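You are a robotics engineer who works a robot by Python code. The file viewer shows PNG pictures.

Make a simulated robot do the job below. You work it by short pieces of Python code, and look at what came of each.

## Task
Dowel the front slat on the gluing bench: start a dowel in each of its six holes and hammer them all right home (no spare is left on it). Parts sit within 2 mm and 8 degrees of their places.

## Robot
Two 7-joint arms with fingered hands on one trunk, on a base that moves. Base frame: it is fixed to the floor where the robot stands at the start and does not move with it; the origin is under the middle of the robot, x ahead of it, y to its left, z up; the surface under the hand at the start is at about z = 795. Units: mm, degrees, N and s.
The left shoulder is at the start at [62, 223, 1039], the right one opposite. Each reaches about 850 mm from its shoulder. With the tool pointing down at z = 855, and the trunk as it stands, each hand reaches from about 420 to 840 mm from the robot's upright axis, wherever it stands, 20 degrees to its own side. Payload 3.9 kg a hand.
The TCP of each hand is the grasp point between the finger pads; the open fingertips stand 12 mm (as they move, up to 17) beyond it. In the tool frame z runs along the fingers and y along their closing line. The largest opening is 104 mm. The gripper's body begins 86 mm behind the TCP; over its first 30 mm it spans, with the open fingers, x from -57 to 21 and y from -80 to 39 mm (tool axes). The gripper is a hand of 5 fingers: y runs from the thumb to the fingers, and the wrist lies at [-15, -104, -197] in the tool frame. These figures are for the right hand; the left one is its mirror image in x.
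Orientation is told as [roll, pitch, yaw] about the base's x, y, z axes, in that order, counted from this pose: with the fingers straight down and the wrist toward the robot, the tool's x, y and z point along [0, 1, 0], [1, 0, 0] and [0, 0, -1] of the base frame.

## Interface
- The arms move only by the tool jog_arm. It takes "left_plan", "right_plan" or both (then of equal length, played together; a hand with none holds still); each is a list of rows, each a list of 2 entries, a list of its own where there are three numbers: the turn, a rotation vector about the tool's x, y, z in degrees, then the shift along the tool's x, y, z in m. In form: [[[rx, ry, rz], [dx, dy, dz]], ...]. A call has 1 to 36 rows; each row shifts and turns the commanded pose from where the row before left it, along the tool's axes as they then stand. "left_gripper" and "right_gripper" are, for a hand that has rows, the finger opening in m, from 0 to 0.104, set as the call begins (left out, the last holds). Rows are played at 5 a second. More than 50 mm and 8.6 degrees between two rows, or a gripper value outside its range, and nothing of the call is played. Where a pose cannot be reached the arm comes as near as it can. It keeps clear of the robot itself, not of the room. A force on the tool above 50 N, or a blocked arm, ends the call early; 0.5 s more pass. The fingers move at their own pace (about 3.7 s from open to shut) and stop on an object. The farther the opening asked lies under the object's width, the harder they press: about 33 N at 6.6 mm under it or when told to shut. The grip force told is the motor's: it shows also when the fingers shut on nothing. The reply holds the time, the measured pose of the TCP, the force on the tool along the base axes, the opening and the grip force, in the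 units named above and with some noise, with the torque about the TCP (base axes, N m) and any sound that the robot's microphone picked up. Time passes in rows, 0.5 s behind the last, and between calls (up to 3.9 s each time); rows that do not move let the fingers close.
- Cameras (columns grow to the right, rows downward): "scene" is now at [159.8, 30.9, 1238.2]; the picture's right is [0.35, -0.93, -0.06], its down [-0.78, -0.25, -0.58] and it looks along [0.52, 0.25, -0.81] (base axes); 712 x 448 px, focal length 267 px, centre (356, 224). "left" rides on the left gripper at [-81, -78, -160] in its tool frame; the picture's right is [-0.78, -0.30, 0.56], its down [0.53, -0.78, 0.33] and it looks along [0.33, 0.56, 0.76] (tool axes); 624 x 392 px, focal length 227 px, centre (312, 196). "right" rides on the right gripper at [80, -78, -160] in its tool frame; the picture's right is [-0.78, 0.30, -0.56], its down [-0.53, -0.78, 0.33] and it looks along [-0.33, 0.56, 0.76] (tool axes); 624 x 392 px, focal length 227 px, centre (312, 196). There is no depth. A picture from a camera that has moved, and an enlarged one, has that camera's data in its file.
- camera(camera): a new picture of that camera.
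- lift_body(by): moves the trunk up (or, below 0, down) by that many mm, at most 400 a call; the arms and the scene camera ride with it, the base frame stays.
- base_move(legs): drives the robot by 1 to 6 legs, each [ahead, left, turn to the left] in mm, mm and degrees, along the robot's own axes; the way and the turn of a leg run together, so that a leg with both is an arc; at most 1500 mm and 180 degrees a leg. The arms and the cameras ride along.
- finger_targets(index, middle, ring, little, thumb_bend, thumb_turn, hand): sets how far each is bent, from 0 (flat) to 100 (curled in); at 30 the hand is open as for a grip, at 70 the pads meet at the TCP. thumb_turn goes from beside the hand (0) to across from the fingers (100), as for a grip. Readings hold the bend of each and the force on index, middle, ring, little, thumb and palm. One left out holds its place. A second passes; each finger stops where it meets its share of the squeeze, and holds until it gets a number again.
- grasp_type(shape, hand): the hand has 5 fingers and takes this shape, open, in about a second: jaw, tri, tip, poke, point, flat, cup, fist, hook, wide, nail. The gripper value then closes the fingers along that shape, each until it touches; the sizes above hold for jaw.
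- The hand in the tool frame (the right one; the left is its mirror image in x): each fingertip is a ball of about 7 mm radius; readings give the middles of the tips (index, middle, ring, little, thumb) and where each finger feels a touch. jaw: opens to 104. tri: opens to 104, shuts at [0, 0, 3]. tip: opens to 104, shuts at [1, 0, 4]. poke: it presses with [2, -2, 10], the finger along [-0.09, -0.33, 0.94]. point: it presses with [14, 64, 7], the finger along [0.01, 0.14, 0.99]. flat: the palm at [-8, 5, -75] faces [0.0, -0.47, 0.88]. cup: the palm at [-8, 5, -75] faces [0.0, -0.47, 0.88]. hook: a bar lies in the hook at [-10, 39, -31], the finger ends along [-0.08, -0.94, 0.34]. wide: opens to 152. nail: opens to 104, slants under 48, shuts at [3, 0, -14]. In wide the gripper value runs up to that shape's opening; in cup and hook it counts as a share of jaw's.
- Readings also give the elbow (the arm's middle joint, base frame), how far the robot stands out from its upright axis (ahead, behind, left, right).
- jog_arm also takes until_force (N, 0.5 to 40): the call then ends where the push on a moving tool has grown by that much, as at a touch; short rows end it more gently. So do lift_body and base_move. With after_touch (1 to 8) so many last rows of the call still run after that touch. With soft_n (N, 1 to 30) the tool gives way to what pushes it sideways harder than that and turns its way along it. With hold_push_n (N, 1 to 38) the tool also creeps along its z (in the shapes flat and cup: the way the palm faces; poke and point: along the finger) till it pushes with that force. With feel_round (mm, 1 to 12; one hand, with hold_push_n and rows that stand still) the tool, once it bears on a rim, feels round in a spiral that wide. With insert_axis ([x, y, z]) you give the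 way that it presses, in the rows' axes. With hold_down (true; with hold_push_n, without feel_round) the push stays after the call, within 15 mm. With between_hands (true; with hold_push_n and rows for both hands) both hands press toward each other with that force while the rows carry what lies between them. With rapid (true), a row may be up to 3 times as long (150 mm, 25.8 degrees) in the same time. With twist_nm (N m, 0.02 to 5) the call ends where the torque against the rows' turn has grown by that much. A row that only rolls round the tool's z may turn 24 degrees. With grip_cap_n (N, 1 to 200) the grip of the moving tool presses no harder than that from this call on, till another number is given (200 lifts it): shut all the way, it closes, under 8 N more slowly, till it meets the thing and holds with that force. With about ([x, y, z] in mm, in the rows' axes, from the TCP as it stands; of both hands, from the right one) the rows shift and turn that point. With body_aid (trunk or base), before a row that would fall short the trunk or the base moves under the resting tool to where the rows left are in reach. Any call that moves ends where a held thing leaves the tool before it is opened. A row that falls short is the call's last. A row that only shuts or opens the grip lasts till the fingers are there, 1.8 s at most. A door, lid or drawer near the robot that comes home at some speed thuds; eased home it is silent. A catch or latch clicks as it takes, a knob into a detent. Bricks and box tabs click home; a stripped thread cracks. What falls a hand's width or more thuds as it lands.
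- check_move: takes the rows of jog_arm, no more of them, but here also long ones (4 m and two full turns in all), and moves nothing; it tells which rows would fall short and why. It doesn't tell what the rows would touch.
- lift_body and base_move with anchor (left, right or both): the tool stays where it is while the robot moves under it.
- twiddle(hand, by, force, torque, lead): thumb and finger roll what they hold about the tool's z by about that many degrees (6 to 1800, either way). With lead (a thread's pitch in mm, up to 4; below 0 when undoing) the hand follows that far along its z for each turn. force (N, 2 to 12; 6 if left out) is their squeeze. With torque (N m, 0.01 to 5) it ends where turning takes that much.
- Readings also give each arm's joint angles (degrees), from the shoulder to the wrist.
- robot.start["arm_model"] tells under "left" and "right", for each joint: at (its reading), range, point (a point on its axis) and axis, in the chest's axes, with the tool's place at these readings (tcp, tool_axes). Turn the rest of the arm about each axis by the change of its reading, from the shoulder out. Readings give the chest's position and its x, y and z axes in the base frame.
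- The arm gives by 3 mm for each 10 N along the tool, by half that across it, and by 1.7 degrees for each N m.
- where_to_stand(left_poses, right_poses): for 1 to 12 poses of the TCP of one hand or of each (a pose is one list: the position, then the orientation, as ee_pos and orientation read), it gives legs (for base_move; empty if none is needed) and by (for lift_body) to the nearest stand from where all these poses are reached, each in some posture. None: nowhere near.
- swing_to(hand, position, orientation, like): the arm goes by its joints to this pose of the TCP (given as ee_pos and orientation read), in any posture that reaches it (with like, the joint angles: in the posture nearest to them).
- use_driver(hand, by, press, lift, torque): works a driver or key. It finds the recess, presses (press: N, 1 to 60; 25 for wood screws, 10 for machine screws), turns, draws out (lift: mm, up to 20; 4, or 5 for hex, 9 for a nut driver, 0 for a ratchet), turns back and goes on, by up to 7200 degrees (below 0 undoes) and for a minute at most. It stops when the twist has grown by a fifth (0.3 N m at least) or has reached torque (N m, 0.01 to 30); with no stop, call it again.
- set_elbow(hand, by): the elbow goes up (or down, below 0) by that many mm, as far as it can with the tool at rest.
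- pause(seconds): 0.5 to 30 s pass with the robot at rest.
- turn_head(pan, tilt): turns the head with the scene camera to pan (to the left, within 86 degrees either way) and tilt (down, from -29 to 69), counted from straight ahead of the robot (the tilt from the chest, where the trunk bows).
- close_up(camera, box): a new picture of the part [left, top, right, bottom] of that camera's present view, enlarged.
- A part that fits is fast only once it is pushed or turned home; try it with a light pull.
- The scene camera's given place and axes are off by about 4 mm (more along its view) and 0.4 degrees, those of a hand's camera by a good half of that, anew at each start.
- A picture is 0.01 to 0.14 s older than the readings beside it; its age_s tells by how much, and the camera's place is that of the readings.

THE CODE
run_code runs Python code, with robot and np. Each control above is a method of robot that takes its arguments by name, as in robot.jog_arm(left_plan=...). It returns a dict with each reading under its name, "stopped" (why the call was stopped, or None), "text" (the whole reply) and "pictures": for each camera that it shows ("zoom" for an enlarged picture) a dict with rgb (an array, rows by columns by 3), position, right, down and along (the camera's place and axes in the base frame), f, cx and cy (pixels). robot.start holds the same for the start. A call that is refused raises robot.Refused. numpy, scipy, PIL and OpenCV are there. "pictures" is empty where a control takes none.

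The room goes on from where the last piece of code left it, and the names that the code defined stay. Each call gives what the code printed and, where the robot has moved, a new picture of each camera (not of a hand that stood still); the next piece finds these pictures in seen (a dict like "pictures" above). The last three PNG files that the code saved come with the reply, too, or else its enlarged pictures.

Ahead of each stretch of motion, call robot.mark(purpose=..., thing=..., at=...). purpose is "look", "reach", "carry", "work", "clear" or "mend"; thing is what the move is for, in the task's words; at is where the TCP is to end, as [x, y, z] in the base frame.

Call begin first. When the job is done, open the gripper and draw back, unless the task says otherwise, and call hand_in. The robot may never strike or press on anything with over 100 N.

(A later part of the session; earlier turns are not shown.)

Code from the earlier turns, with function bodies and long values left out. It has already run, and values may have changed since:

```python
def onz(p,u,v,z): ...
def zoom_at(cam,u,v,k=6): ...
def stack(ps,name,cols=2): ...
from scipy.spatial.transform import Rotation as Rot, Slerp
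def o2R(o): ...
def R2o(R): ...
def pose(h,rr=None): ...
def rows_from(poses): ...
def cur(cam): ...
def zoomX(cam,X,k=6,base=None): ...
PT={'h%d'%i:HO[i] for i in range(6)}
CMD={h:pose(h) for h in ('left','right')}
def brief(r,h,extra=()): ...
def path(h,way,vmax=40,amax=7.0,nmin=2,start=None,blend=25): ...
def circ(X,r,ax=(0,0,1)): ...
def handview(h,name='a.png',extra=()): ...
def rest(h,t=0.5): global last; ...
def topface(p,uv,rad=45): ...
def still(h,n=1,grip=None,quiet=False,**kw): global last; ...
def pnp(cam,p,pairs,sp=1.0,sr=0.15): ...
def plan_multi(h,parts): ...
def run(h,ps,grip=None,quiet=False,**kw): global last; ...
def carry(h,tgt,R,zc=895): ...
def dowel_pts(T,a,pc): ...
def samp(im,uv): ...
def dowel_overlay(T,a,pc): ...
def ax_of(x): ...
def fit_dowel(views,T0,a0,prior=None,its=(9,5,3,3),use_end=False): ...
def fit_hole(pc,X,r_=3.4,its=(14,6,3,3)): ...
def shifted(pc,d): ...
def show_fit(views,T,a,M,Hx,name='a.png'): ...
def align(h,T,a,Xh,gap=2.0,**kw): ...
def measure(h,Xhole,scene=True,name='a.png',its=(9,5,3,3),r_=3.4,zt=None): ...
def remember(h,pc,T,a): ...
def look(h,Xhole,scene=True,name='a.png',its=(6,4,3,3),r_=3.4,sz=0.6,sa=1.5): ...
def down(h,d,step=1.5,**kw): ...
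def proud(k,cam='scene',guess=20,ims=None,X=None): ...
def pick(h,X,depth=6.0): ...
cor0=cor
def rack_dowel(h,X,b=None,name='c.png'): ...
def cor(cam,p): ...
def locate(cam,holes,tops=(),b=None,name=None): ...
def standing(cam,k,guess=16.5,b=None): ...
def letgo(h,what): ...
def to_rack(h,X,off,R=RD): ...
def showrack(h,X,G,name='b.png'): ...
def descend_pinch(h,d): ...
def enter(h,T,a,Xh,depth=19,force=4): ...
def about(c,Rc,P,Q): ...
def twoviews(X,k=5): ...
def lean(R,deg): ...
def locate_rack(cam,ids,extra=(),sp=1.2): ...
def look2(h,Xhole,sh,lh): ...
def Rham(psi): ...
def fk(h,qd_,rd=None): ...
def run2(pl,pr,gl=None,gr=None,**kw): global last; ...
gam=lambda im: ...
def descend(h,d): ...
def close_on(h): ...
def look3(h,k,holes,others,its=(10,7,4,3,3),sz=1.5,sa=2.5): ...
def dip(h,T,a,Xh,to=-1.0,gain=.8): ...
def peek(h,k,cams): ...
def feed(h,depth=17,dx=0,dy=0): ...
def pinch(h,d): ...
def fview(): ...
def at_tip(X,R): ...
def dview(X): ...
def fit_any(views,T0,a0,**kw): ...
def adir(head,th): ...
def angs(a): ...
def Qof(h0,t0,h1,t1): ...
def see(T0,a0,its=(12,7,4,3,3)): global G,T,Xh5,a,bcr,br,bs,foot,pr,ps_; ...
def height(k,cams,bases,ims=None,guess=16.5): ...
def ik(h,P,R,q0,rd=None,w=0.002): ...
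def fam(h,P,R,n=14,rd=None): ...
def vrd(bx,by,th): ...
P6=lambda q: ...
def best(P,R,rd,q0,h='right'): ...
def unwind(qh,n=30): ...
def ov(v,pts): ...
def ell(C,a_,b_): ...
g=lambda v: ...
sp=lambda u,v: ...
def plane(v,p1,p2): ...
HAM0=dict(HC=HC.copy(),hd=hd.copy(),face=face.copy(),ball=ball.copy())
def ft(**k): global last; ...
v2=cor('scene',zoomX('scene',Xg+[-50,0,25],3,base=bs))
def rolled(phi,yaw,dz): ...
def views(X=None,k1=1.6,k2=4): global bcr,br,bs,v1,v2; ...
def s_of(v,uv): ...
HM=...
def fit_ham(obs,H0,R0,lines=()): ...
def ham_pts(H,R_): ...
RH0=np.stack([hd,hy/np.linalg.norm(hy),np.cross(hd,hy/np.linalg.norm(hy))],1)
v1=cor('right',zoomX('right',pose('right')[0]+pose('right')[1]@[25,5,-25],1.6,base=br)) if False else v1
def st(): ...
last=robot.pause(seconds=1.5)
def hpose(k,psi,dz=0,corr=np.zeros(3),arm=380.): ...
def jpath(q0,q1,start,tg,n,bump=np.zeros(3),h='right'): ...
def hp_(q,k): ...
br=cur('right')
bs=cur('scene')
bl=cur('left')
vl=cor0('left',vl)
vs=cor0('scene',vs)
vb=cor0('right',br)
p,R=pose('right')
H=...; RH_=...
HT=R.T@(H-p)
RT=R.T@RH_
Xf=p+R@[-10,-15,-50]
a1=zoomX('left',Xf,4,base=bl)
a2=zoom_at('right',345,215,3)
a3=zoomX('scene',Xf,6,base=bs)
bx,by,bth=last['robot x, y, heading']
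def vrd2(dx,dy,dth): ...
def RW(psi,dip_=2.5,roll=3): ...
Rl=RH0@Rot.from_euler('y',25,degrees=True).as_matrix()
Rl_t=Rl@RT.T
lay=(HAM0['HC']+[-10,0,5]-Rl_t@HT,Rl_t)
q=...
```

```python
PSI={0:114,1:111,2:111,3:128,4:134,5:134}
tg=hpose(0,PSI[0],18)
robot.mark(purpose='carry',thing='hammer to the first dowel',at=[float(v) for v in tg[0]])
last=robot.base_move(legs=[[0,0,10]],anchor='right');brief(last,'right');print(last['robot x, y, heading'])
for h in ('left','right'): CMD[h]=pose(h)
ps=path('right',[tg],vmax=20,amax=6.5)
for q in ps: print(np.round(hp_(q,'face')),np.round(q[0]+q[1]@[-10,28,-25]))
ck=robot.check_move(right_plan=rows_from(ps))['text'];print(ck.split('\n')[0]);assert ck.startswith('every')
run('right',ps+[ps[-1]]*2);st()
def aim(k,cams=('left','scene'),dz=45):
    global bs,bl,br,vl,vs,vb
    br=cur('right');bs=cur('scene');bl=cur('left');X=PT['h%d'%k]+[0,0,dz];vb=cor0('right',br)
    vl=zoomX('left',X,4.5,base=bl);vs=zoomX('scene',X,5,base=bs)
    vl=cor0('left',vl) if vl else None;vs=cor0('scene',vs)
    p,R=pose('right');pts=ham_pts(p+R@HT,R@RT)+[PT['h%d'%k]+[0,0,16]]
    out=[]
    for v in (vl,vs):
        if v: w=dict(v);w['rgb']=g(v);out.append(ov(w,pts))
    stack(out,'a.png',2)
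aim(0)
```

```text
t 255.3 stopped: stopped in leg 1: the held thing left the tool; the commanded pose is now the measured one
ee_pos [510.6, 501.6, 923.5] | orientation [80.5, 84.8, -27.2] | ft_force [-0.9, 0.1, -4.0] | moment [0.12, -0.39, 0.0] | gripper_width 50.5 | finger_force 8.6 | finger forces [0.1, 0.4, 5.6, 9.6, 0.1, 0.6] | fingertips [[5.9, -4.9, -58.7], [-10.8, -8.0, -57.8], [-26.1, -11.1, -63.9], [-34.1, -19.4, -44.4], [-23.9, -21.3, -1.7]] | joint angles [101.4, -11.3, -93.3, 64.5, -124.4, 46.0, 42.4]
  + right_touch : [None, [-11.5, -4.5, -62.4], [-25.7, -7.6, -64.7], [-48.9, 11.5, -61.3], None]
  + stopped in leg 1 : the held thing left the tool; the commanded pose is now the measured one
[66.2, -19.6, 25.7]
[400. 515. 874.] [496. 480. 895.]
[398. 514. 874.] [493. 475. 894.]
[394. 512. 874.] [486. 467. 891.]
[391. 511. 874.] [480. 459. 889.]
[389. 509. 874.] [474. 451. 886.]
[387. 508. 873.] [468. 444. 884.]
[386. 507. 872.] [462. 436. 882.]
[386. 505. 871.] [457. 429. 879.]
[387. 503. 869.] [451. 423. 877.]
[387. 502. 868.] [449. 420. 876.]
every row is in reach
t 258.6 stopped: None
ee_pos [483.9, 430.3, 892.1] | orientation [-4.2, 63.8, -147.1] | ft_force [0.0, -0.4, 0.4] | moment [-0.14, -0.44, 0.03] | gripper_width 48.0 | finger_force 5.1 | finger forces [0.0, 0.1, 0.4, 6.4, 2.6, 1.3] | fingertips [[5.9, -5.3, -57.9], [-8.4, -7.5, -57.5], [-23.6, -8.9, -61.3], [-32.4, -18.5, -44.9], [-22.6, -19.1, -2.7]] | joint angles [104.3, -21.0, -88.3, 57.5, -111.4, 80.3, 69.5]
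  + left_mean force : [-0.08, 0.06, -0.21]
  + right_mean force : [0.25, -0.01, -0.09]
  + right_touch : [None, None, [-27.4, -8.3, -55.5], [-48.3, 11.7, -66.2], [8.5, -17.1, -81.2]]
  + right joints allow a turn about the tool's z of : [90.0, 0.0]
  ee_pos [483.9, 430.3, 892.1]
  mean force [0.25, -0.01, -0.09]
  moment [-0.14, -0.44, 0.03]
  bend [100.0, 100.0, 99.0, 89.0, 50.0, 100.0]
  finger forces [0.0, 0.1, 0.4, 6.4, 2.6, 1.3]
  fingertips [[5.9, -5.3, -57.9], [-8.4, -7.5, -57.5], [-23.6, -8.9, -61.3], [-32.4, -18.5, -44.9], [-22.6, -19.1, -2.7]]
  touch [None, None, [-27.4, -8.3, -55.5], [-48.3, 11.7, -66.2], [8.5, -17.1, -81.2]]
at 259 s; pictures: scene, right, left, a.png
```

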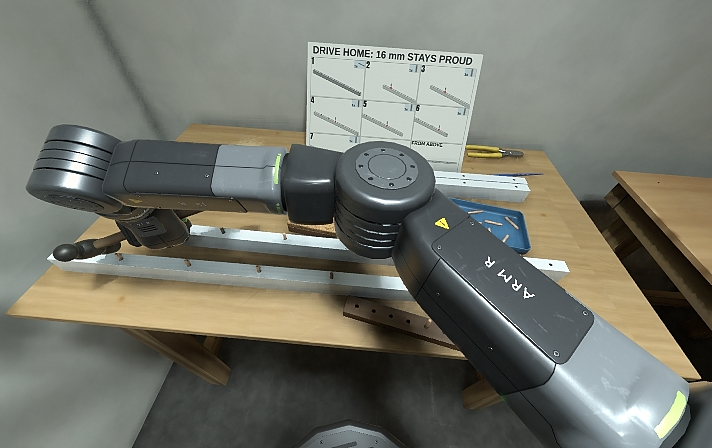

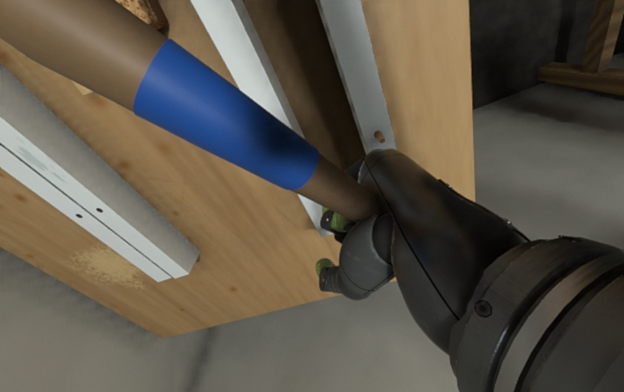

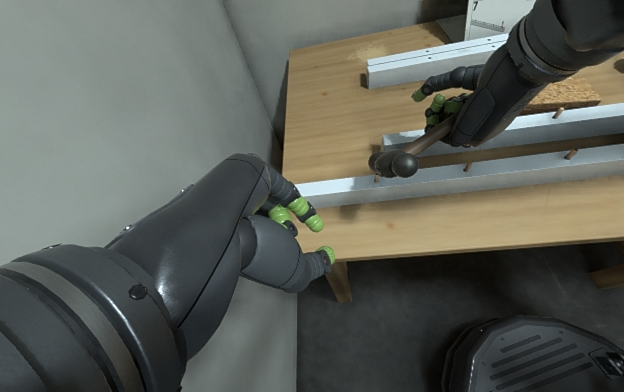

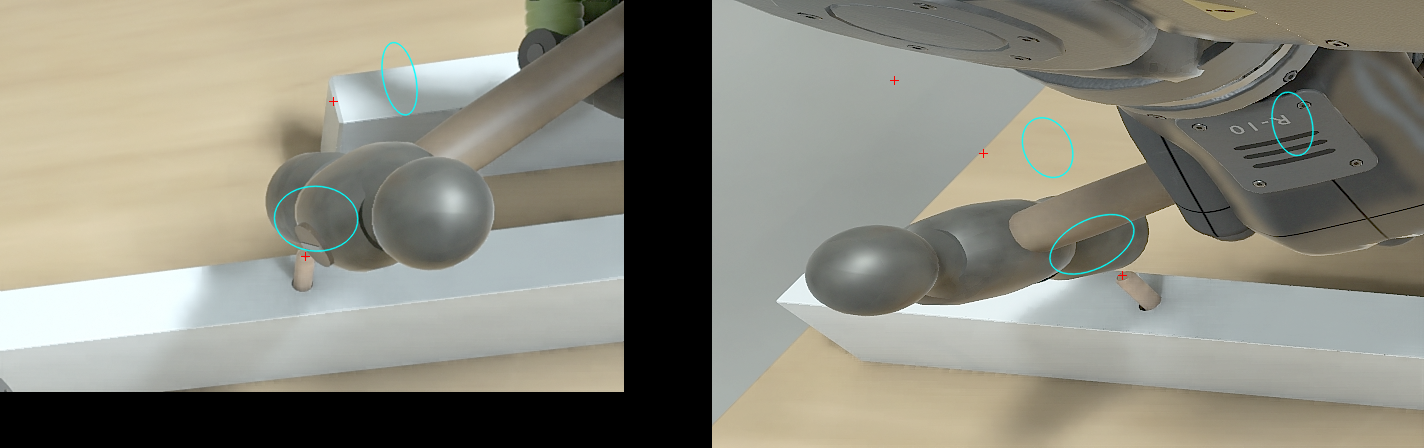

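```python
p,R=pose('right')
H,RH_=fit_ham([(vl,'ball',(432,213)),(vs,'ball',(872-712,270)),(vl,'face2',(314,200)),(vs,'face2',(1100-712,243)),(vl,'eye',(312,245)),(vb,'t1',(307,169)),(vb,'t2',(155,76))],p+R@HT,R@RT)
print(H,'face',H+RH_@HM['face'],RH_.T,'\ntool',R.T@(H-p),(R.T@RH_).T)
for s in (60,80,100,120,140): print(s,R.T@(H-s*RH_[:,0]-p))
print('gravity in tool',R.T@[0,0,-1])
Xf=p+R@[-10,-15,-50]
a1=cor0('left',zoomX('left',Xf,4,base=bl));a2=cor0('right',zoom_at('right',345,215,3))
def ovg(v,pts): w=dict(v);w['rgb']=g(v);return ov(w,pts)
stack([ovg(v,ham_pts(H,RH_)+[H+RH_@HM['eye']]) for v in (vl,vs,a1,a2)],'a.png',2)
```

```text
res [-0.1  0.8 -1.9 -0.8  0.1  2.1  0.9 -3.2 -0.3  2.2 -1.8 -0.4 -0.5 -0.8]
[360.45 488.86 903.74] face [392.94 501.03 867.32] [[-0.55  0.81 -0.22]
 [ 0.65  0.24 -0.72]
 [-0.53 -0.54 -0.65]] 
tool [-121.     21.28  -60.9 ] [[-0.97  0.2   0.15]
 [ 0.21  0.35  0.91]
 [ 0.13  0.91 -0.38]]
60 [-62.96   9.   -69.85]
80 [-43.61   4.9  -72.83]
100 [-24.26   0.81 -75.81]
120 [ -4.92  -3.28 -78.79]
140 [ 14.43  -7.38 -81.77]
gravity in tool [0.03 0.9  0.44]
at 259 s; pictures: a.png
```

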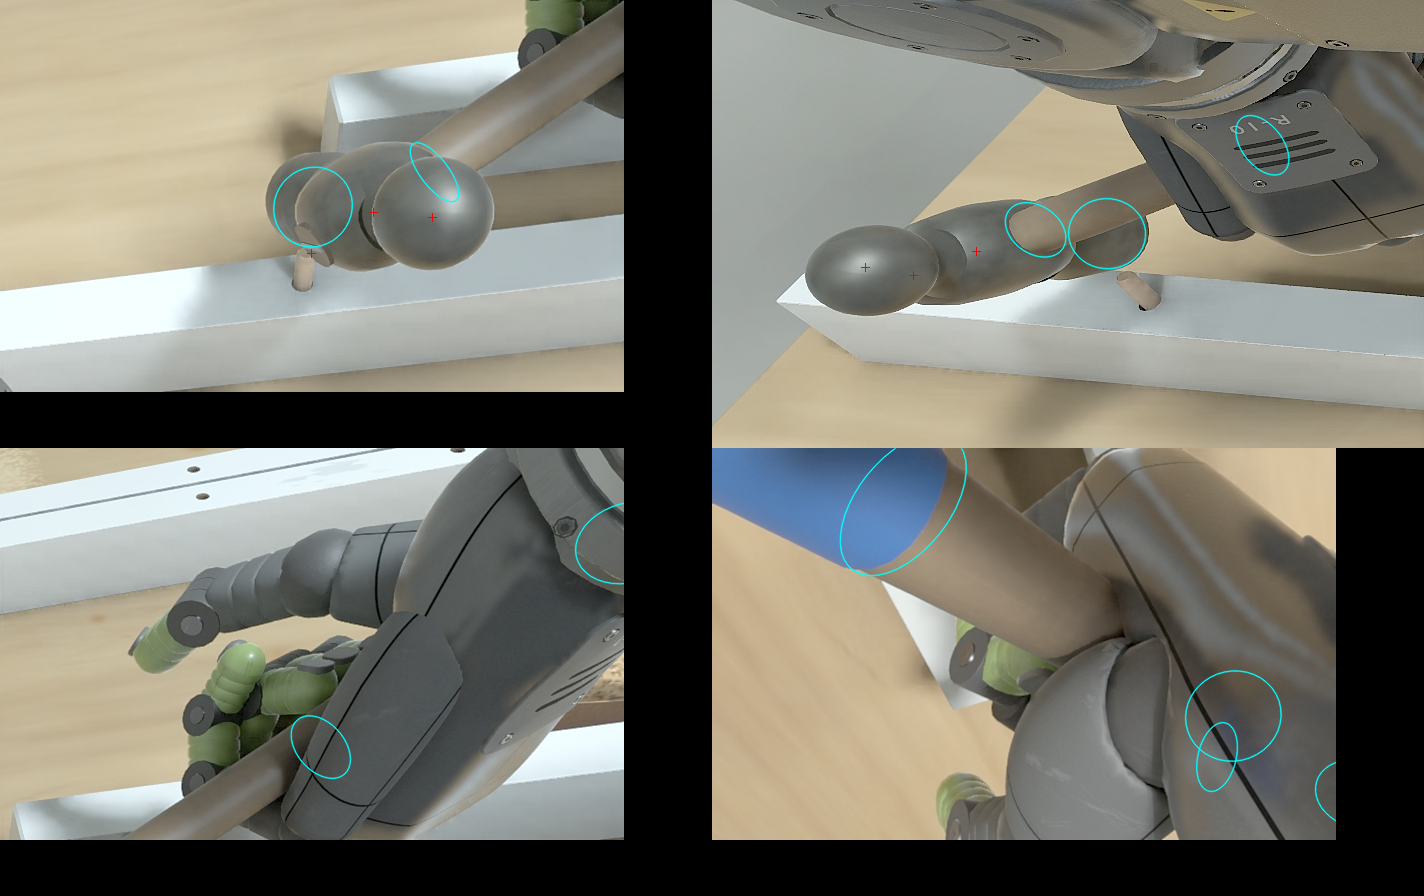

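```python
HT=R.T@(H-p);RT=R.T@RH_
robot.mark(purpose='mend',thing='grip on the hammer',at=[float(v) for v in p])
ft(index=100,middle=100,ring=100,little=100)
aim(0)
```

```text
t 259.5 None
  ee_pos [484.0, 430.3, 892.0]
  ft_force [-0.5, -0.9, -0.4]
  moment [-0.15, -0.43, 0.03]
  bend [100.0, 100.0, 100.0, 91.0, 49.0, 100.0]
  finger forces [0.0, 0.1, 2.6, 7.3, 2.1, 1.9]
  fingertips [[5.9, -5.3, -57.9], [-8.4, -7.5, -57.5], [-25.3, -10.5, -64.2], [-33.0, -19.0, -50.2], [-22.5, -17.2, -2.9]]
  touch [None, None, [-25.8, -7.0, -65.1], [-47.6, 11.2, -66.8], [9.2, -17.3, -80.7]]
[]
at 260 s; pictures: scene, a.png
```

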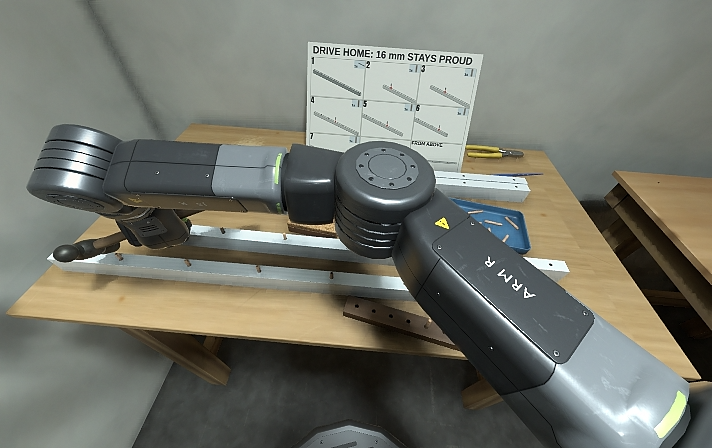

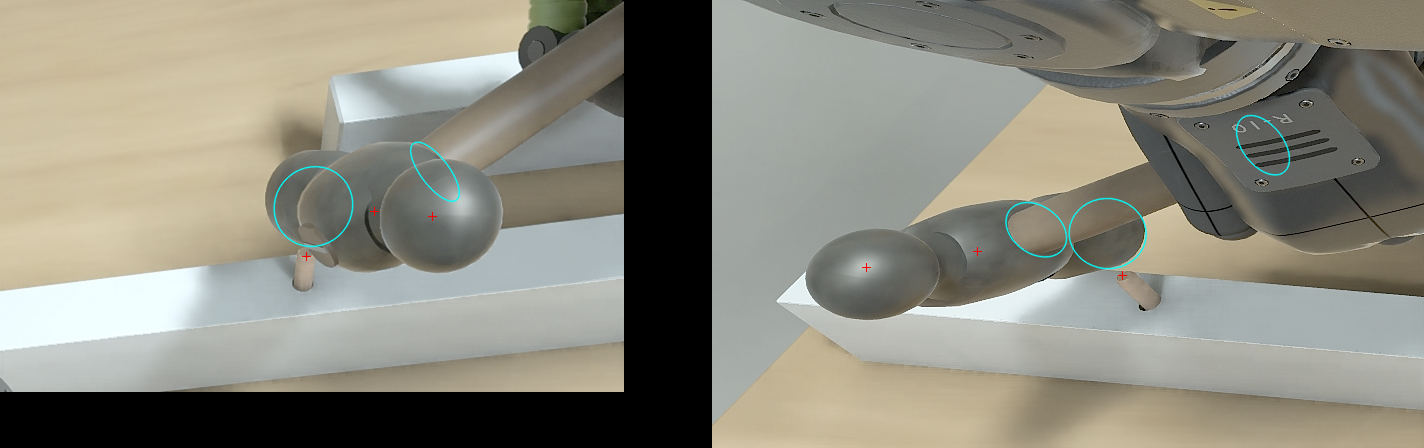

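```python
Rb=Rot.from_euler('z',30,degrees=True).as_matrix()@o2R([17.4,2.2,77]);cb=np.array([762,-348,818.])-Rb@np.array([-111,-13,-37.]);print(cb,R2o(Rb))
q0=np.array(last['right_joint angles'])
for dz,dy in ((0,0),(70,30)):
    q1,e=best(cb+[0,dy,dz],Rb,None,[86,74,-78,56,-54,91,112]);print(np.round(q1),e)
```

```text
[ 646.35 -369.86  815.39] [ 17.4   2.2 107. ]
[ 87.  75. -80.  50. -60. 110.  85.] 0.00204051611555078
[102.  75. -86.  56. -58. 114.  95.] 0.004417159209276986
at 260 s; pictures: none, as the robot has not moved
```

```python
Rb=o2R([17.4,2.2,93]);cb=np.array([758,-358,818.])-Rb@np.array([-111,-13,-37.])
tg=(cb+[0,25,55],Rb);q1,e=best(*tg,None,[95,74,-78,56,-54,91,112]);print(tg[0],np.round(q1),e)
c,Rc=CMD['right']
ps=[(c,Rc),(c+[0,0,6],Rc)]+jpath(q0,q1,(c+[0,-2,18],Rc),tg,27,bump=[-115,-40,95])
for q in ps[::3]+[ps[-1]]: print(np.round(q[0]),'face',np.round(hp_(q,'face')),'ball',np.round(hp_(q,'ball')),'butt',np.round(hp_(q,'butt')))
def lim(ps): rw=rows_from(ps);return len(rw),max(np.linalg.norm(r[0]) for r in rw),1000*max(np.linalg.norm(r[1]) for r in rw)
print(lim(ps));ck=robot.check_move(right_plan=rows_from(ps+[(cb,Rb)]))['text'];print(ck.split('\n')[0])
def has_hammer(): return np.linalg.norm(last['right_moment'][:2])>0.2
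def runh(ps,**kw):
    """plays the poses; goes on after a false 'left the tool' stop while the torque shows the hammer"""
    for _ in range(4):
        run('right',ps,**kw)
        if not(last['stopped'] and 'left the tool' in last['stopped'] and has_hammer()): return
        p_,R_=pose('right');d=[np.linalg.norm(q[0]-p_)+200*Rot.from_matrix(q[1]@R_.T).magnitude() for q in ps];i=int(np.argmin(d))
        if i>=len(ps)-1: return
        mid=((p_+ps[i+1][0])/2,Slerp([0,1],Rot.from_matrix([R_,ps[i+1][1]]))(.5).as_matrix());ps=[(p_,R_),mid]+ps[i+1:]
ok=min(hp_(q,'butt')[2] for q in ps)>885 and min(hp_(q,'face')[2] for q in ps[:-5])>862
if ck.startswith('every') and lim(ps)[1]<8.6 and lim(ps)[2]<50 and ok:
    robot.mark(purpose='mend',thing='grip on the hammer',at=[float(v) for v in cb])
    runh(ps);st();views(hp_(CMD['right'],'head'))
```

```text
[ 640.5  -326.23  870.39] [ 94.  81. -80.  65. -55. 103. 108.] 0.0003568759702596211
[484. 432. 890.] face [393. 503. 866.] ball [338. 482. 928.] butt [507. 274. 959.]
[491. 419. 910.] face [402. 493. 888.] ball [348. 474. 952.] butt [511. 259. 979.]
[536. 331. 925.] face [466. 425. 914.] ball [420. 421. 985.] butt [524. 172. 996.]
[568. 227. 937.] face [526. 337. 934.] ball [ 492.  345. 1011.] butt [ 526.   77. 1014.]
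[590. 121. 943.] face [578. 238. 944.] ball [ 560.  253. 1026.] butt [ 522.  -15. 1029.]
[605.  18. 941.] face [624. 134. 943.] ball [ 623.  150. 1026.] butt [ 518.  -99. 1037.]
[618. -79. 931.] face [666.  29. 931.] ball [ 680.   41. 1014.] butt [ 518. -174. 1038.]
[ 628. -166.  915.] face [701. -73. 910.] ball [729. -69. 991.] butt [ 523. -239. 1033.]
[ 637. -242.  896.] face [ 729. -168.  885.] ball [ 766. -175.  961.] butt [ 532. -296. 1023.]
[ 641. -307.  876.] face [ 745. -255.  858.] ball [ 787. -276.  930.] butt [ 539. -345. 1012.]
[ 640. -326.  870.] face [ 748. -282.  850.] ball [ 790. -308.  920.] butt [ 540. -360. 1009.]
(29, np.float64(6.186687606850758), np.float64(36.51853679754581))
every row is in reach
t 266.5 stopped: None
ee_pos [639.3, -328.6, 871.6] | orientation [18.1, 2.3, 93.3] | ft_force [0.0, -0.9, -5.4] | moment [-0.05, 0.37, -0.02] | gripper_width 47.3 | finger_force 12.9 | finger forces [0.1, 0.6, 12.6, 6.0, 0.2, 6.4] | fingertips [[5.9, -5.3, -57.9], [-9.3, -5.0, -56.9], [-24.9, -10.0, -61.6], [-32.7, -18.0, -52.1], [-22.3, -16.3, -3.3]] | joint angles [93.1, 81.0, -77.3, 65.6, -55.5, 103.9, 109.4]
  + right_touch : [None, [-11.0, -4.1, -62.6], [-24.5, -6.4, -62.9], [-47.1, 9.1, -56.9], None]
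  + right joints allow a turn about the tool's z of : [50.0, -20.0]
  ee_pos [639.3, -328.6, 871.6]
  mean force None
  moment [-0.05, 0.37, -0.02]
  bend [100.0, 100.0, 99.0, 92.0, 50.0, 100.0]
  finger forces [0.1, 0.6, 12.6, 6.0, 0.2, 6.4]
  fingertips [[5.9, -5.3, -57.9], [-9.3, -5.0, -56.9], [-24.9, -10.0, -61.6], [-32.7, -18.0, -52.1], [-22.3, -16.3, -3.3]]
  touch [None, [-11.0, -4.1, -62.6], [-24.5, -6.4, -62.9], [-47.1, 9.1, -56.9], None]
at 266 s; pictures: scene, right, a.png
```

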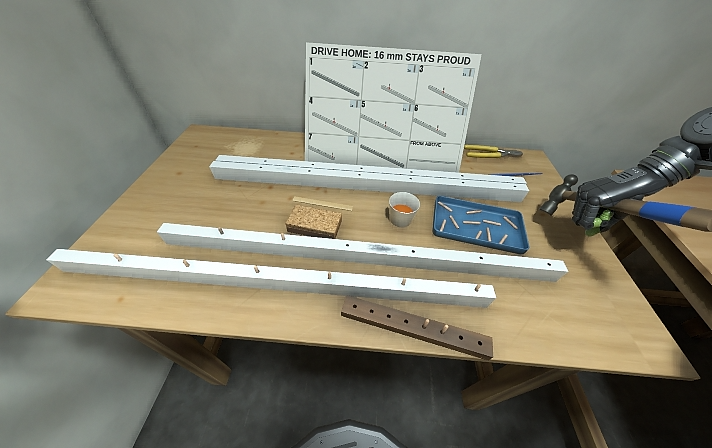

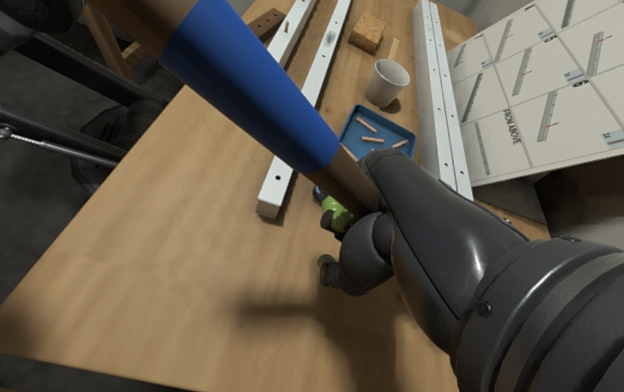

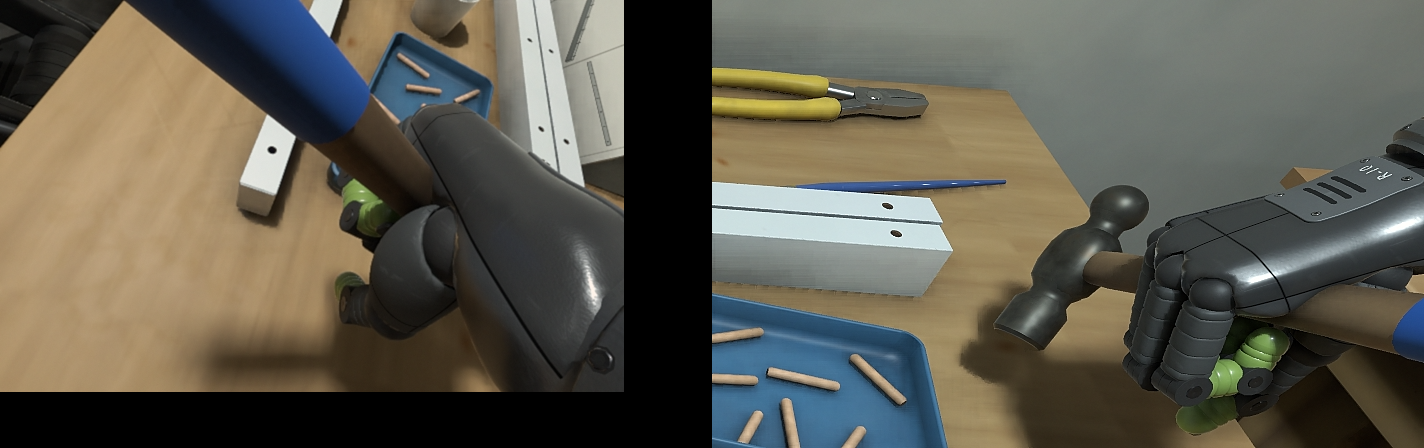

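```python
p,R=pose('right');vb=cor0('right',br)
H,RH_=fit_ham([(v2,'ball',(1120-712,210)),(v2,'face',(1017-712,336)),(v2,'head',(1077-712,262)),(vb,'t1',(323,158)),(vb,'t2',(188,20)),(cor0('scene',bs),'t2',(682,215))],p+R@HT,R@RT)
print(H,'face',H+RH_@HM['face'],RH_.T,'\ntool',R.T@(H-p),(R.T@RH_).T)
rim=circ(H+RH_@HM['face2'],14,RH_[:,1]);low=rim[rim[:,2].argmin()];print('lowest',low)
for s in (60,80,100,120,140): print(s,R.T@(H-s*RH_[:,0]-p))
stack([ovg(v,ham_pts(H,RH_)) for v in (vb,v2)],'a.png',2)
print('tray corner',onz(v2,925-712,345,812),onz(v2,945-712,440,812))
```

```text
res [ 0.7 -1.  -0.6  1.   0.1  0.2 -0.8 -2.1  3.6  1.5  2.1  1.2]
[ 766.9  -311.67  872.76] face [ 738.26 -293.3   835.72] [[ 0.81  0.13 -0.56]
 [-0.57  0.37 -0.74]
 [ 0.11  0.92  0.37]] 
tool [-121.53    9.5   -41.35] [[-0.95  0.11  0.28]
 [ 0.3   0.43  0.85]
 [-0.03  0.9  -0.44]]
lowest [ 747.42 -300.32  827.6 ]
60 [-64.26   2.96 -57.98]
80 [-45.17   0.79 -63.53]
100 [-26.07  -1.39 -69.07]
120 [ -6.98  -3.57 -74.62]
140 [ 12.11  -5.75 -80.16]
tray corner [ 745.32 -256.65  812.  ] [ 670.01 -255.14  812.  ]
at 266 s; pictures: a.png
```

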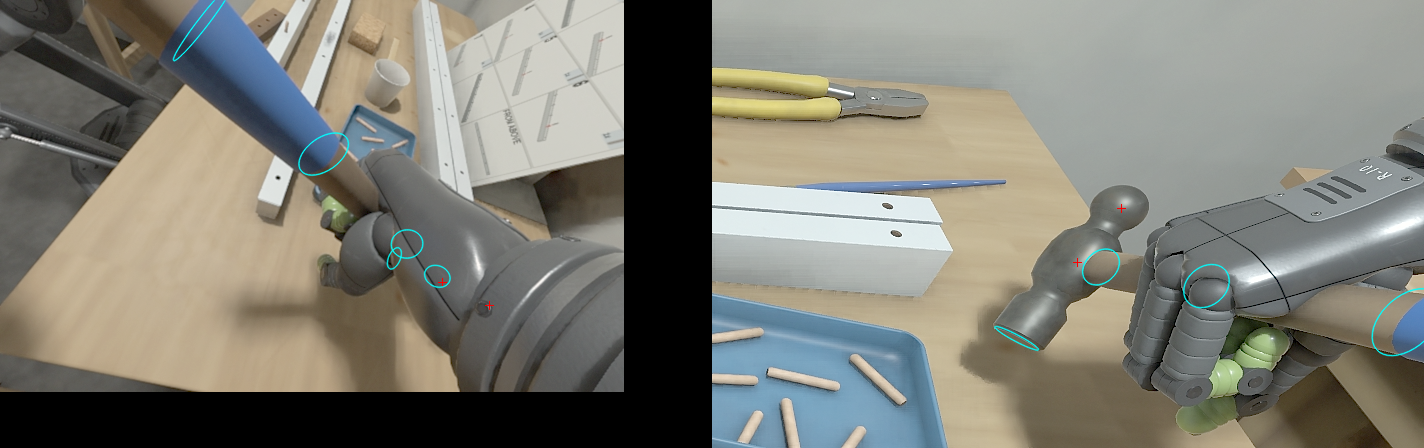

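```python
HT=R.T@(H-p);RT=R.T@RH_
c,Rc=CMD['right']
way=[(0,0),(-2,-6),(-4,-16),(-5,-25),(-6,-30),(-8,-34),(-13,-37),(-20,-40),(-28,-44),(-35,-49),(-40,-53),(-42,-55)]
ps=[(c+[-0.1*y,y,z],Rc) for y,z in way]
run('right',ps,until_force=8);st()
views(np.array([730,-355,830.]))
```

```text
t 270.1 stopped: None
ee_pos [641.1, -369.4, 816.4] | orientation [17.9, 2.4, 92.8] | ft_force [-0.1, -0.5, -3.2] | moment [0.03, 0.27, 0.04] | gripper_width 46.9 | finger_force 9.5 | finger forces [0.1, 0.0, 9.5, 5.0, 0.2, 3.5] | fingertips [[5.9, -5.3, -57.9], [-9.5, -7.1, -56.7], [-25.1, -10.8, -62.0], [-33.1, -16.3, -58.5], [-21.9, -13.5, -2.5]] | joint angles [86.1, 80.9, -79.6, 57.5, -54.7, 101.2, 97.7]
  + right_touch : [None, None, [-25.9, -9.6, -64.6], [-47.2, 9.6, -61.5], None]
  + right joints allow a turn about the tool's z of : [60.0, -20.0]
  ee_pos [641.1, -369.4, 816.4]
  mean force None
  moment [0.03, 0.27, 0.04]
  bend [100.0, 100.0, 100.0, 95.0, 46.0, 100.0]
  finger forces [0.1, 0.0, 9.5, 5.0, 0.2, 3.5]
  fingertips [[5.9, -5.3, -57.9], [-9.5, -7.1, -56.7], [-25.1, -10.8, -62.0], [-33.1, -16.3, -58.5], [-21.9, -13.5, -2.5]]
  touch [None, None, [-25.9, -9.6, -64.6], [-47.2, 9.6, -61.5], None]
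at 270 s; pictures: scene, right, a.png
```

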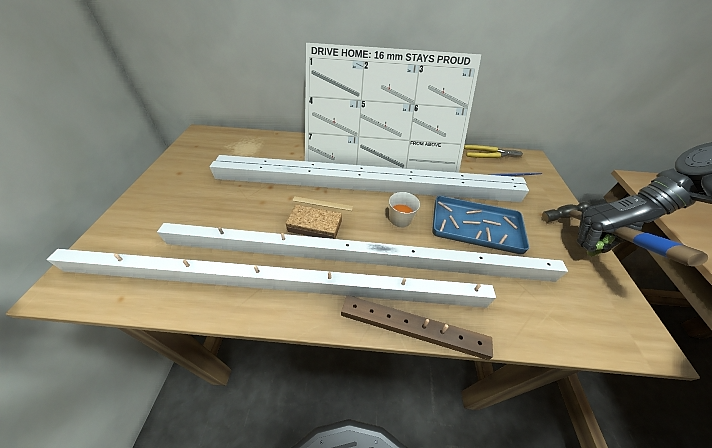

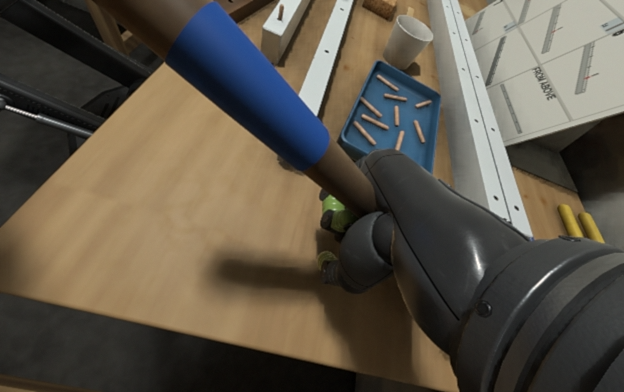

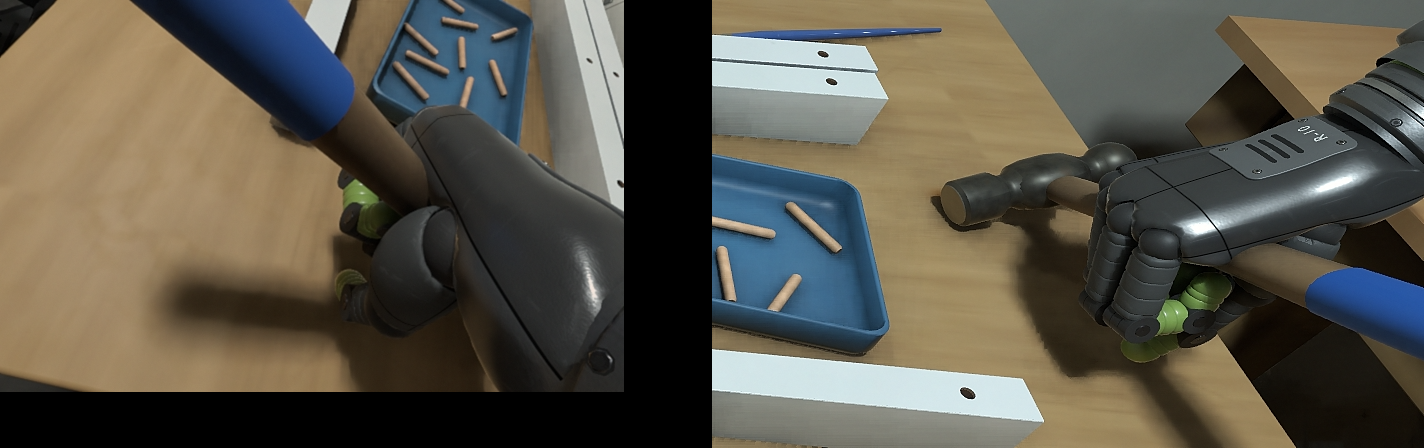

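```python
ft(index=88,middle=88,ring=87,little=83)
c,Rc=CMD['right'];az=np.radians(6);tl=np.radians(33)
d=np.array([-np.cos(az)*np.cos(tl),-np.sin(az)*np.cos(tl),np.sin(tl)])*88+[0,8,0]
ps=path('right',[(c+d,Rc)],vmax=16);print(robot.check_move(right_plan=rows_from(ps))['text'].split('\n')[0])
run('right',ps);st()
views(np.array([670,-355,850.]),k2=3)
```

```text
t 271.5 None
  ee_pos [640.9, -370.0, 814.6]
  ft_force [-1.6, 0.7, -1.3]
  moment [-0.01, 0.04, 0.05]
  bend [91.0, 89.0, 89.0, 87.0, 47.0, 100.0]
  finger forces [0.1, 0.0, 0.1, 1.5, 0.0, 0.0]
  fingertips [[3.6, -15.0, -40.5], [-8.8, -13.2, -36.1], [-22.8, -16.7, -40.4], [-32.1, -19.2, -40.3], [-22.2, -14.4, -1.9]]
  touch [None, None, None, [-42.7, -0.8, -45.2], None]
[]
every row is in reach
t 274.3 stopped: None
ee_pos [570.2, -370.8, 865.2] | orientation [18.1, 2.5, 92.9] | ft_force [-1.4, 0.5, -0.6] | moment [-0.03, 0.02, 0.02] | gripper_width 25.3 | finger_force 0.1 | finger forces [0.0, 0.0, 0.0, 0.1, 0.0, 0.0] | fingertips [[3.9, -17.2, -32.9], [-8.8, -14.4, -35.1], [-23.7, -17.7, -38.2], [-35.5, -11.6, -34.0], [-20.4, -15.9, -1.9]] | joint angles [93.9, 95.3, -82.0, 79.6, -52.3, 101.5, 107.9]
  + right joints allow a turn about the tool's z of : [60.0, -20.0]
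  ee_pos [570.2, -370.8, 865.2]
  mean force None
  moment [-0.03, 0.02, 0.02]
  bend [88.0, 88.0, 88.0, 83.0, 48.0, 100.0]
  finger forces [0.0, 0.0, 0.0, 0.1, 0.0, 0.0]
  fingertips [[3.9, -17.2, -32.9], [-8.8, -14.4, -35.1], [-23.7, -17.7, -38.2], [-35.5, -11.6, -34.0], [-20.4, -15.9, -1.9]]
  touch None
at 274 s; pictures: scene, right, a.png
```

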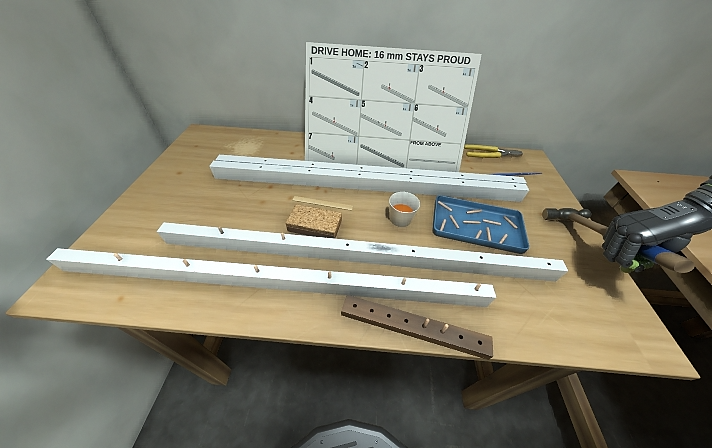

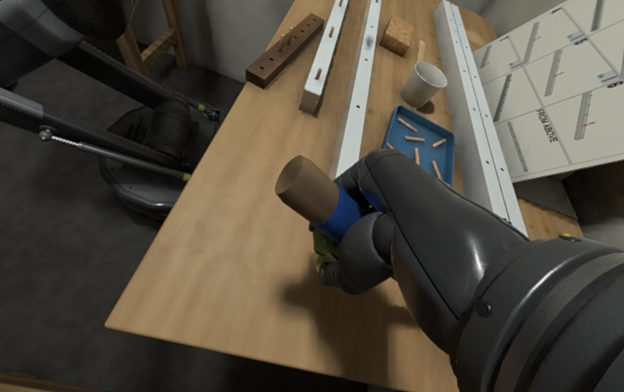

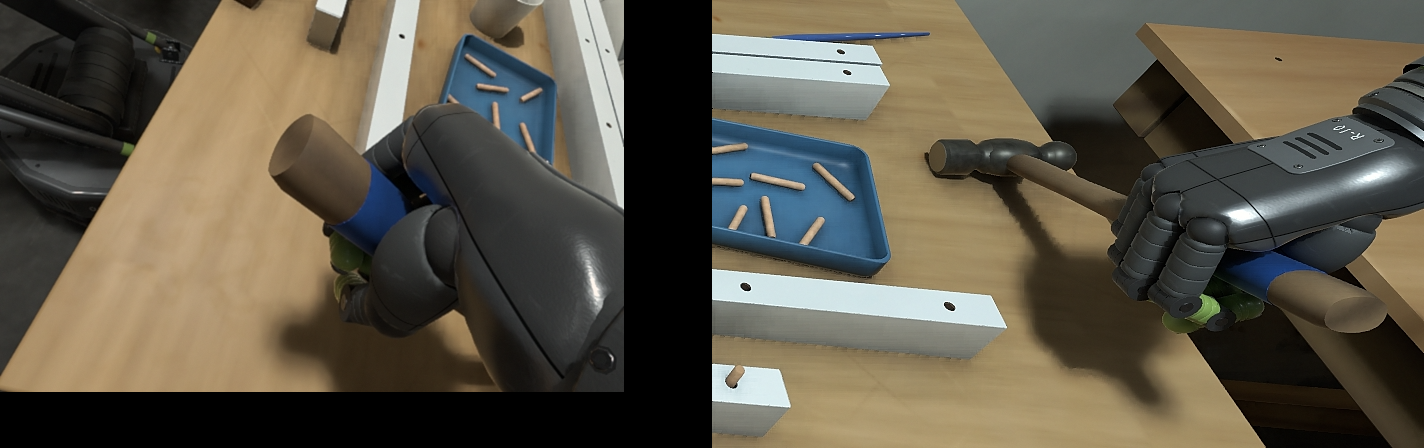

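```python
p,R=pose('right');vb=cor0('right',br)
H,RH_=fit_ham([(v2,'ball',(1057-712,157)),(v2,'face',(937-712,157)),(v2,'butt',(1360-712,314)),(v1,'butt',(289,146)),(v1,'t2',(344,193))],H,RH_)
def rep():
    p,R=pose('right');print(H,'face',H+RH_@HM['face'],RH_.T[:2],'\ntool',R.T@(H-p),(R.T@RH_).T[:2])
    for s in (160,180,200,220): print(s,R.T@(H-s*RH_[:,0]-p))
rep()
ft(index=100,middle=100,ring=100,little=100)
last=robot.pause(seconds=1.5);st()
views(np.array([670,-355,850.]),k2=3)
```

```text
res [-0.7 -0.2  0.8  0.2 -0.3 -0.5 -0.9 -0.3  0.2  0.2]
[ 770.63 -362.34  816.1 ] face [ 763.01 -313.09  809.28] [[ 0.87  0.07 -0.49]
 [-0.15  0.98 -0.14]] 
tool [-205.94    0.45  -15.62] [[-0.98  0.04  0.19]
 [ 0.07  0.99  0.12]]
160 [-49.15  -6.55 -46.74]
180 [-29.55  -7.43 -50.63]
200 [ -9.95  -8.3  -54.52]
220 [  9.65  -9.18 -58.41]
t 275.6 None
  ee_pos [570.6, -370.5, 863.5]
  ft_force [-0.9, -1.0, -0.6]
  moment [-0.03, 0.33, 0.02]
  bend [96.0, 98.0, 97.0, 94.0, 50.0, 100.0]
  finger forces [0.1, 4.7, 16.2, 10.1, 0.9, 9.3]
  fingertips [[5.3, -11.8, -49.5], [-9.3, -10.1, -53.3], [-22.0, -16.6, -57.1], [-31.8, -19.8, -56.1], [-22.0, -14.0, -3.1]]
  touch [None, [-11.0, -8.6, -59.1], [-24.8, -15.0, -58.6], [-46.2, 7.0, -58.2], [4.5, -16.0, -72.7]]
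[]
  ee_pos [568.9, -369.6, 863.7]
  mean force [-0.18, 0.02, 0.04]
  moment [0.0, 0.6, 0.07]
  bend [100.0, 99.0, 95.0, 95.0, 48.0, 100.0]
  finger forces [1.5, 9.7, 15.4, 8.2, 5.3, 15.5]
  fingertips [[5.3, -4.8, -57.8], [-10.0, -7.5, -56.4], [-24.6, -13.9, -55.1], [-33.0, -20.4, -57.5], [-22.1, -12.2, -4.0]]
  touch [[4.2, -5.2, -63.2], [-10.9, -6.5, -60.1], [-27.5, -14.3, -57.9], [-45.7, 7.4, -59.8], [5.8, -17.2, -75.7]]
at 277 s; pictures: scene, right, a.png
```

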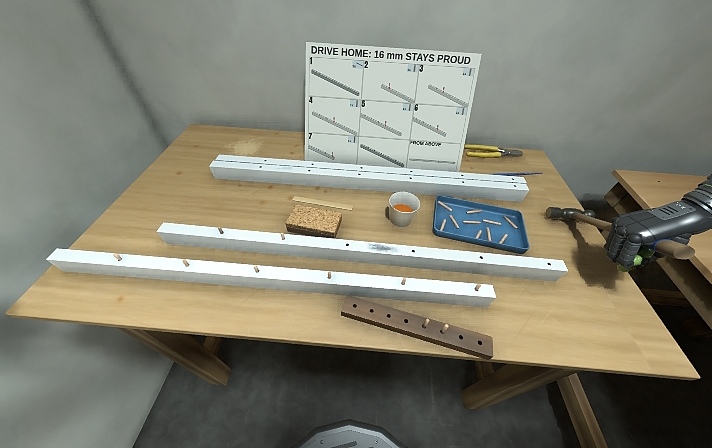

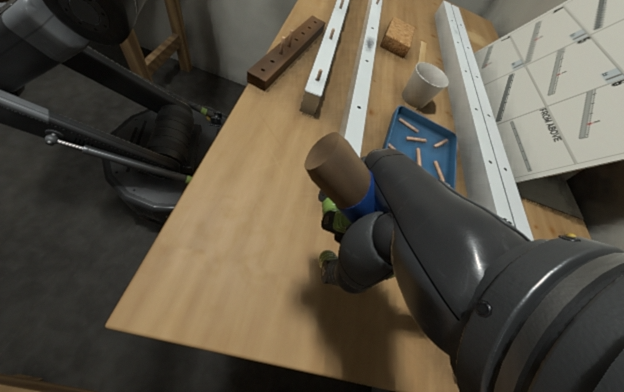

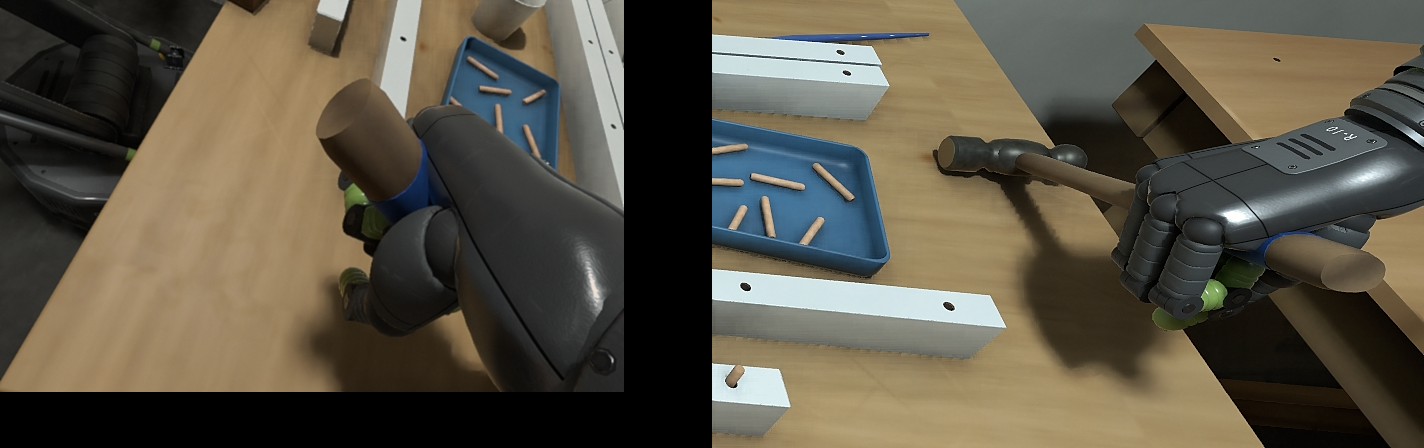

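```python
p,R=pose('right');vb=cor0('right',br)
H,RH_=fit_ham([(v2,'ball',(1067-712,160)),(v2,'face',(945-712,153)),(v2,'butt',(1358-712,271)),(v1,'butt',(341,109)),(v1,'t2',(395,176))],H,RH_)
rep();HT=R.T@(H-p);RT=R.T@RH_;GRIP2=(CMD['right'],pose('right'),H.copy(),RH_.copy(),np.array(last['right_joint angles']))
def RW(psi,dip_=2.0,roll=0):
    u=np.array([np.cos(np.radians(psi)),np.sin(np.radians(psi)),0]);n=np.array([0,0,-1.])
    return np.stack([u,n,np.cross(u,n)],1)@Rot.from_euler('ZX',[dip_,-roll],degrees=True).as_matrix()
q=np.array([100,-10,-88,80,-130,70,60.])
for k,pss in ((0,(110,120,135)),(1,(110,120,135)),(2,(110,120,135)),(3,(120,135,150)),(4,(120,135,150)),(5,(120,135,150))):
    for psi in pss:
        hq=hpose(k,psi);q,e=best(*hq,None,[98,q[1],-90,*q[3:]]);pts=fk('right',q)[2];print('  h',k,psi,np.round(q),round(e,1),np.round(pts[3]),np.round(pts[5]),'knuckle',np.round(hq[0]+hq[1]@[-10,40,-30]))
```

```text
res [-0.9 -0.2  1.1  0.2 -0.  -0.3  0.3  0.7 -0.6 -0.8]
[ 773.11 -370.22  816.14] face [ 768.87 -320.43  810.42] [[ 0.83  0.01 -0.55]
 [-0.08  0.99 -0.11]] 
tool [-208.33   -9.56  -21.78] [[-0.97 -0.02  0.25]
 [ 0.01  1.    0.08]]
160 [-53.29  -7.06 -61.26]
180 [-33.91  -6.75 -66.19]
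200 [-14.54  -6.44 -71.13]
220 [  4.84  -6.12 -76.06]
  h 0 110 [  97.   -4.  -91.   90. -141.   87.   87.] 0.0 [ 491.  -19. 1022.] [ 357.  253. 1016.] knuckle [489. 332. 857.]
  h 0 120 [  97.   -1.  -91.   87. -139.   75.   75.] 0.0 [ 500.  -34. 1022.] [ 400.  252. 1016.] knuckle [517. 352. 857.]
  h 0 135 [  96.   -0.  -89.   75. -131.   57.   52.] 0.0 [ 502.  -37. 1019.] [ 465.  264. 1016.] knuckle [551. 391. 857.]
  h 1 110 [  97.   17.  -91.  116. -142.   92.   90.] 0.0 [ 536. -127. 1020.] [ 378.  131. 1016.] knuckle [509. 209. 857.]
  h 1 120 [  97.   21.  -91.  112. -141.   78.   78.] 0.0 [ 540. -149. 1023.] [ 421.  129. 1016.] knuckle [537. 230. 857.]
  h 1 135 [  97.   22.  -91.  101. -132.   58.   56.] 0.0 [ 541. -157. 1024.] [ 486.  141. 1016.] knuckle [572. 268. 857.]
  h 2 110 [  95.   41.  -91.  136. -143.   89.   86.] 0.0 [ 537. -264. 1017.] [ 399.    5. 1016.] knuckle [531.  84. 857.]
  h 2 120 [  97.   45.  -91.  130. -140.   73.   74.] 0.0 [ 532. -286. 1024.] [ 442.    4. 1016.] knuckle [559. 104. 857.]
  h 2 135 [  98.   45.  -92.  118. -130.   54.   51.] 0.0 [ 532. -286. 1029.] [ 507.   16. 1016.] knuckle [593. 143. 857.]
  h 3 120 [  96.   73.  -91.  139. -136.   59.   59.] 0.0 [ 452. -426. 1031.] [ 464. -123. 1016.] knuckle [580. -23. 857.]
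  h 3 135 [  98.   69.  -92.  126. -119.   45.   34.] 0.0 [ 468. -408. 1034.] [ 528. -111. 1016.] knuckle [615.  15. 857.]
  h 3 150 [ 95.  61. -88. 111. -97.  41.   2.] 0.0 [ 494. -371. 1026.] [ 588.  -83. 1016.] knuckle [638.  62. 857.]
  h 4 120 [  98.  100.  -94.  136. -115.   41.   26.] 0.0 [ 324. -508. 1041.] [ 486. -253. 1016.] knuckle [ 602. -152.  857.]
  h 4 135 [ 97.  90. -91. 123. -93.  38.  -2.] 0.0 [ 373. -486. 1039.] [ 550. -241. 1016.] knuckle [ 637. -114.  857.]
  h 4 150 [ 95.  80. -88. 110. -74.  42. -28.] 0.0 [ 424. -452. 1034.] [ 610. -213. 1016.] knuckle [660. -68. 857.]
  h 5 120 [ 96. 114. -92. 121. -79.  37. -19.] 0.0 [ 244. -524. 1050.] [ 508. -380. 1016.] knuckle [ 624. -280.  857.]
  h 5 135 [100. 103. -94. 110. -65.  44. -40.] 0.0 [ 307. -513. 1040.] [ 572. -368. 1016.] knuckle [ 659. -241.  857.]
  h 5 150 [ 97.  91. -91.  99. -54.  52. -56.] 0.0 [ 368. -488. 1040.] [ 631. -340. 1016.] knuckle [ 682. -195.  857.]
at 277 s; pictures: none, as the robot has not moved
```

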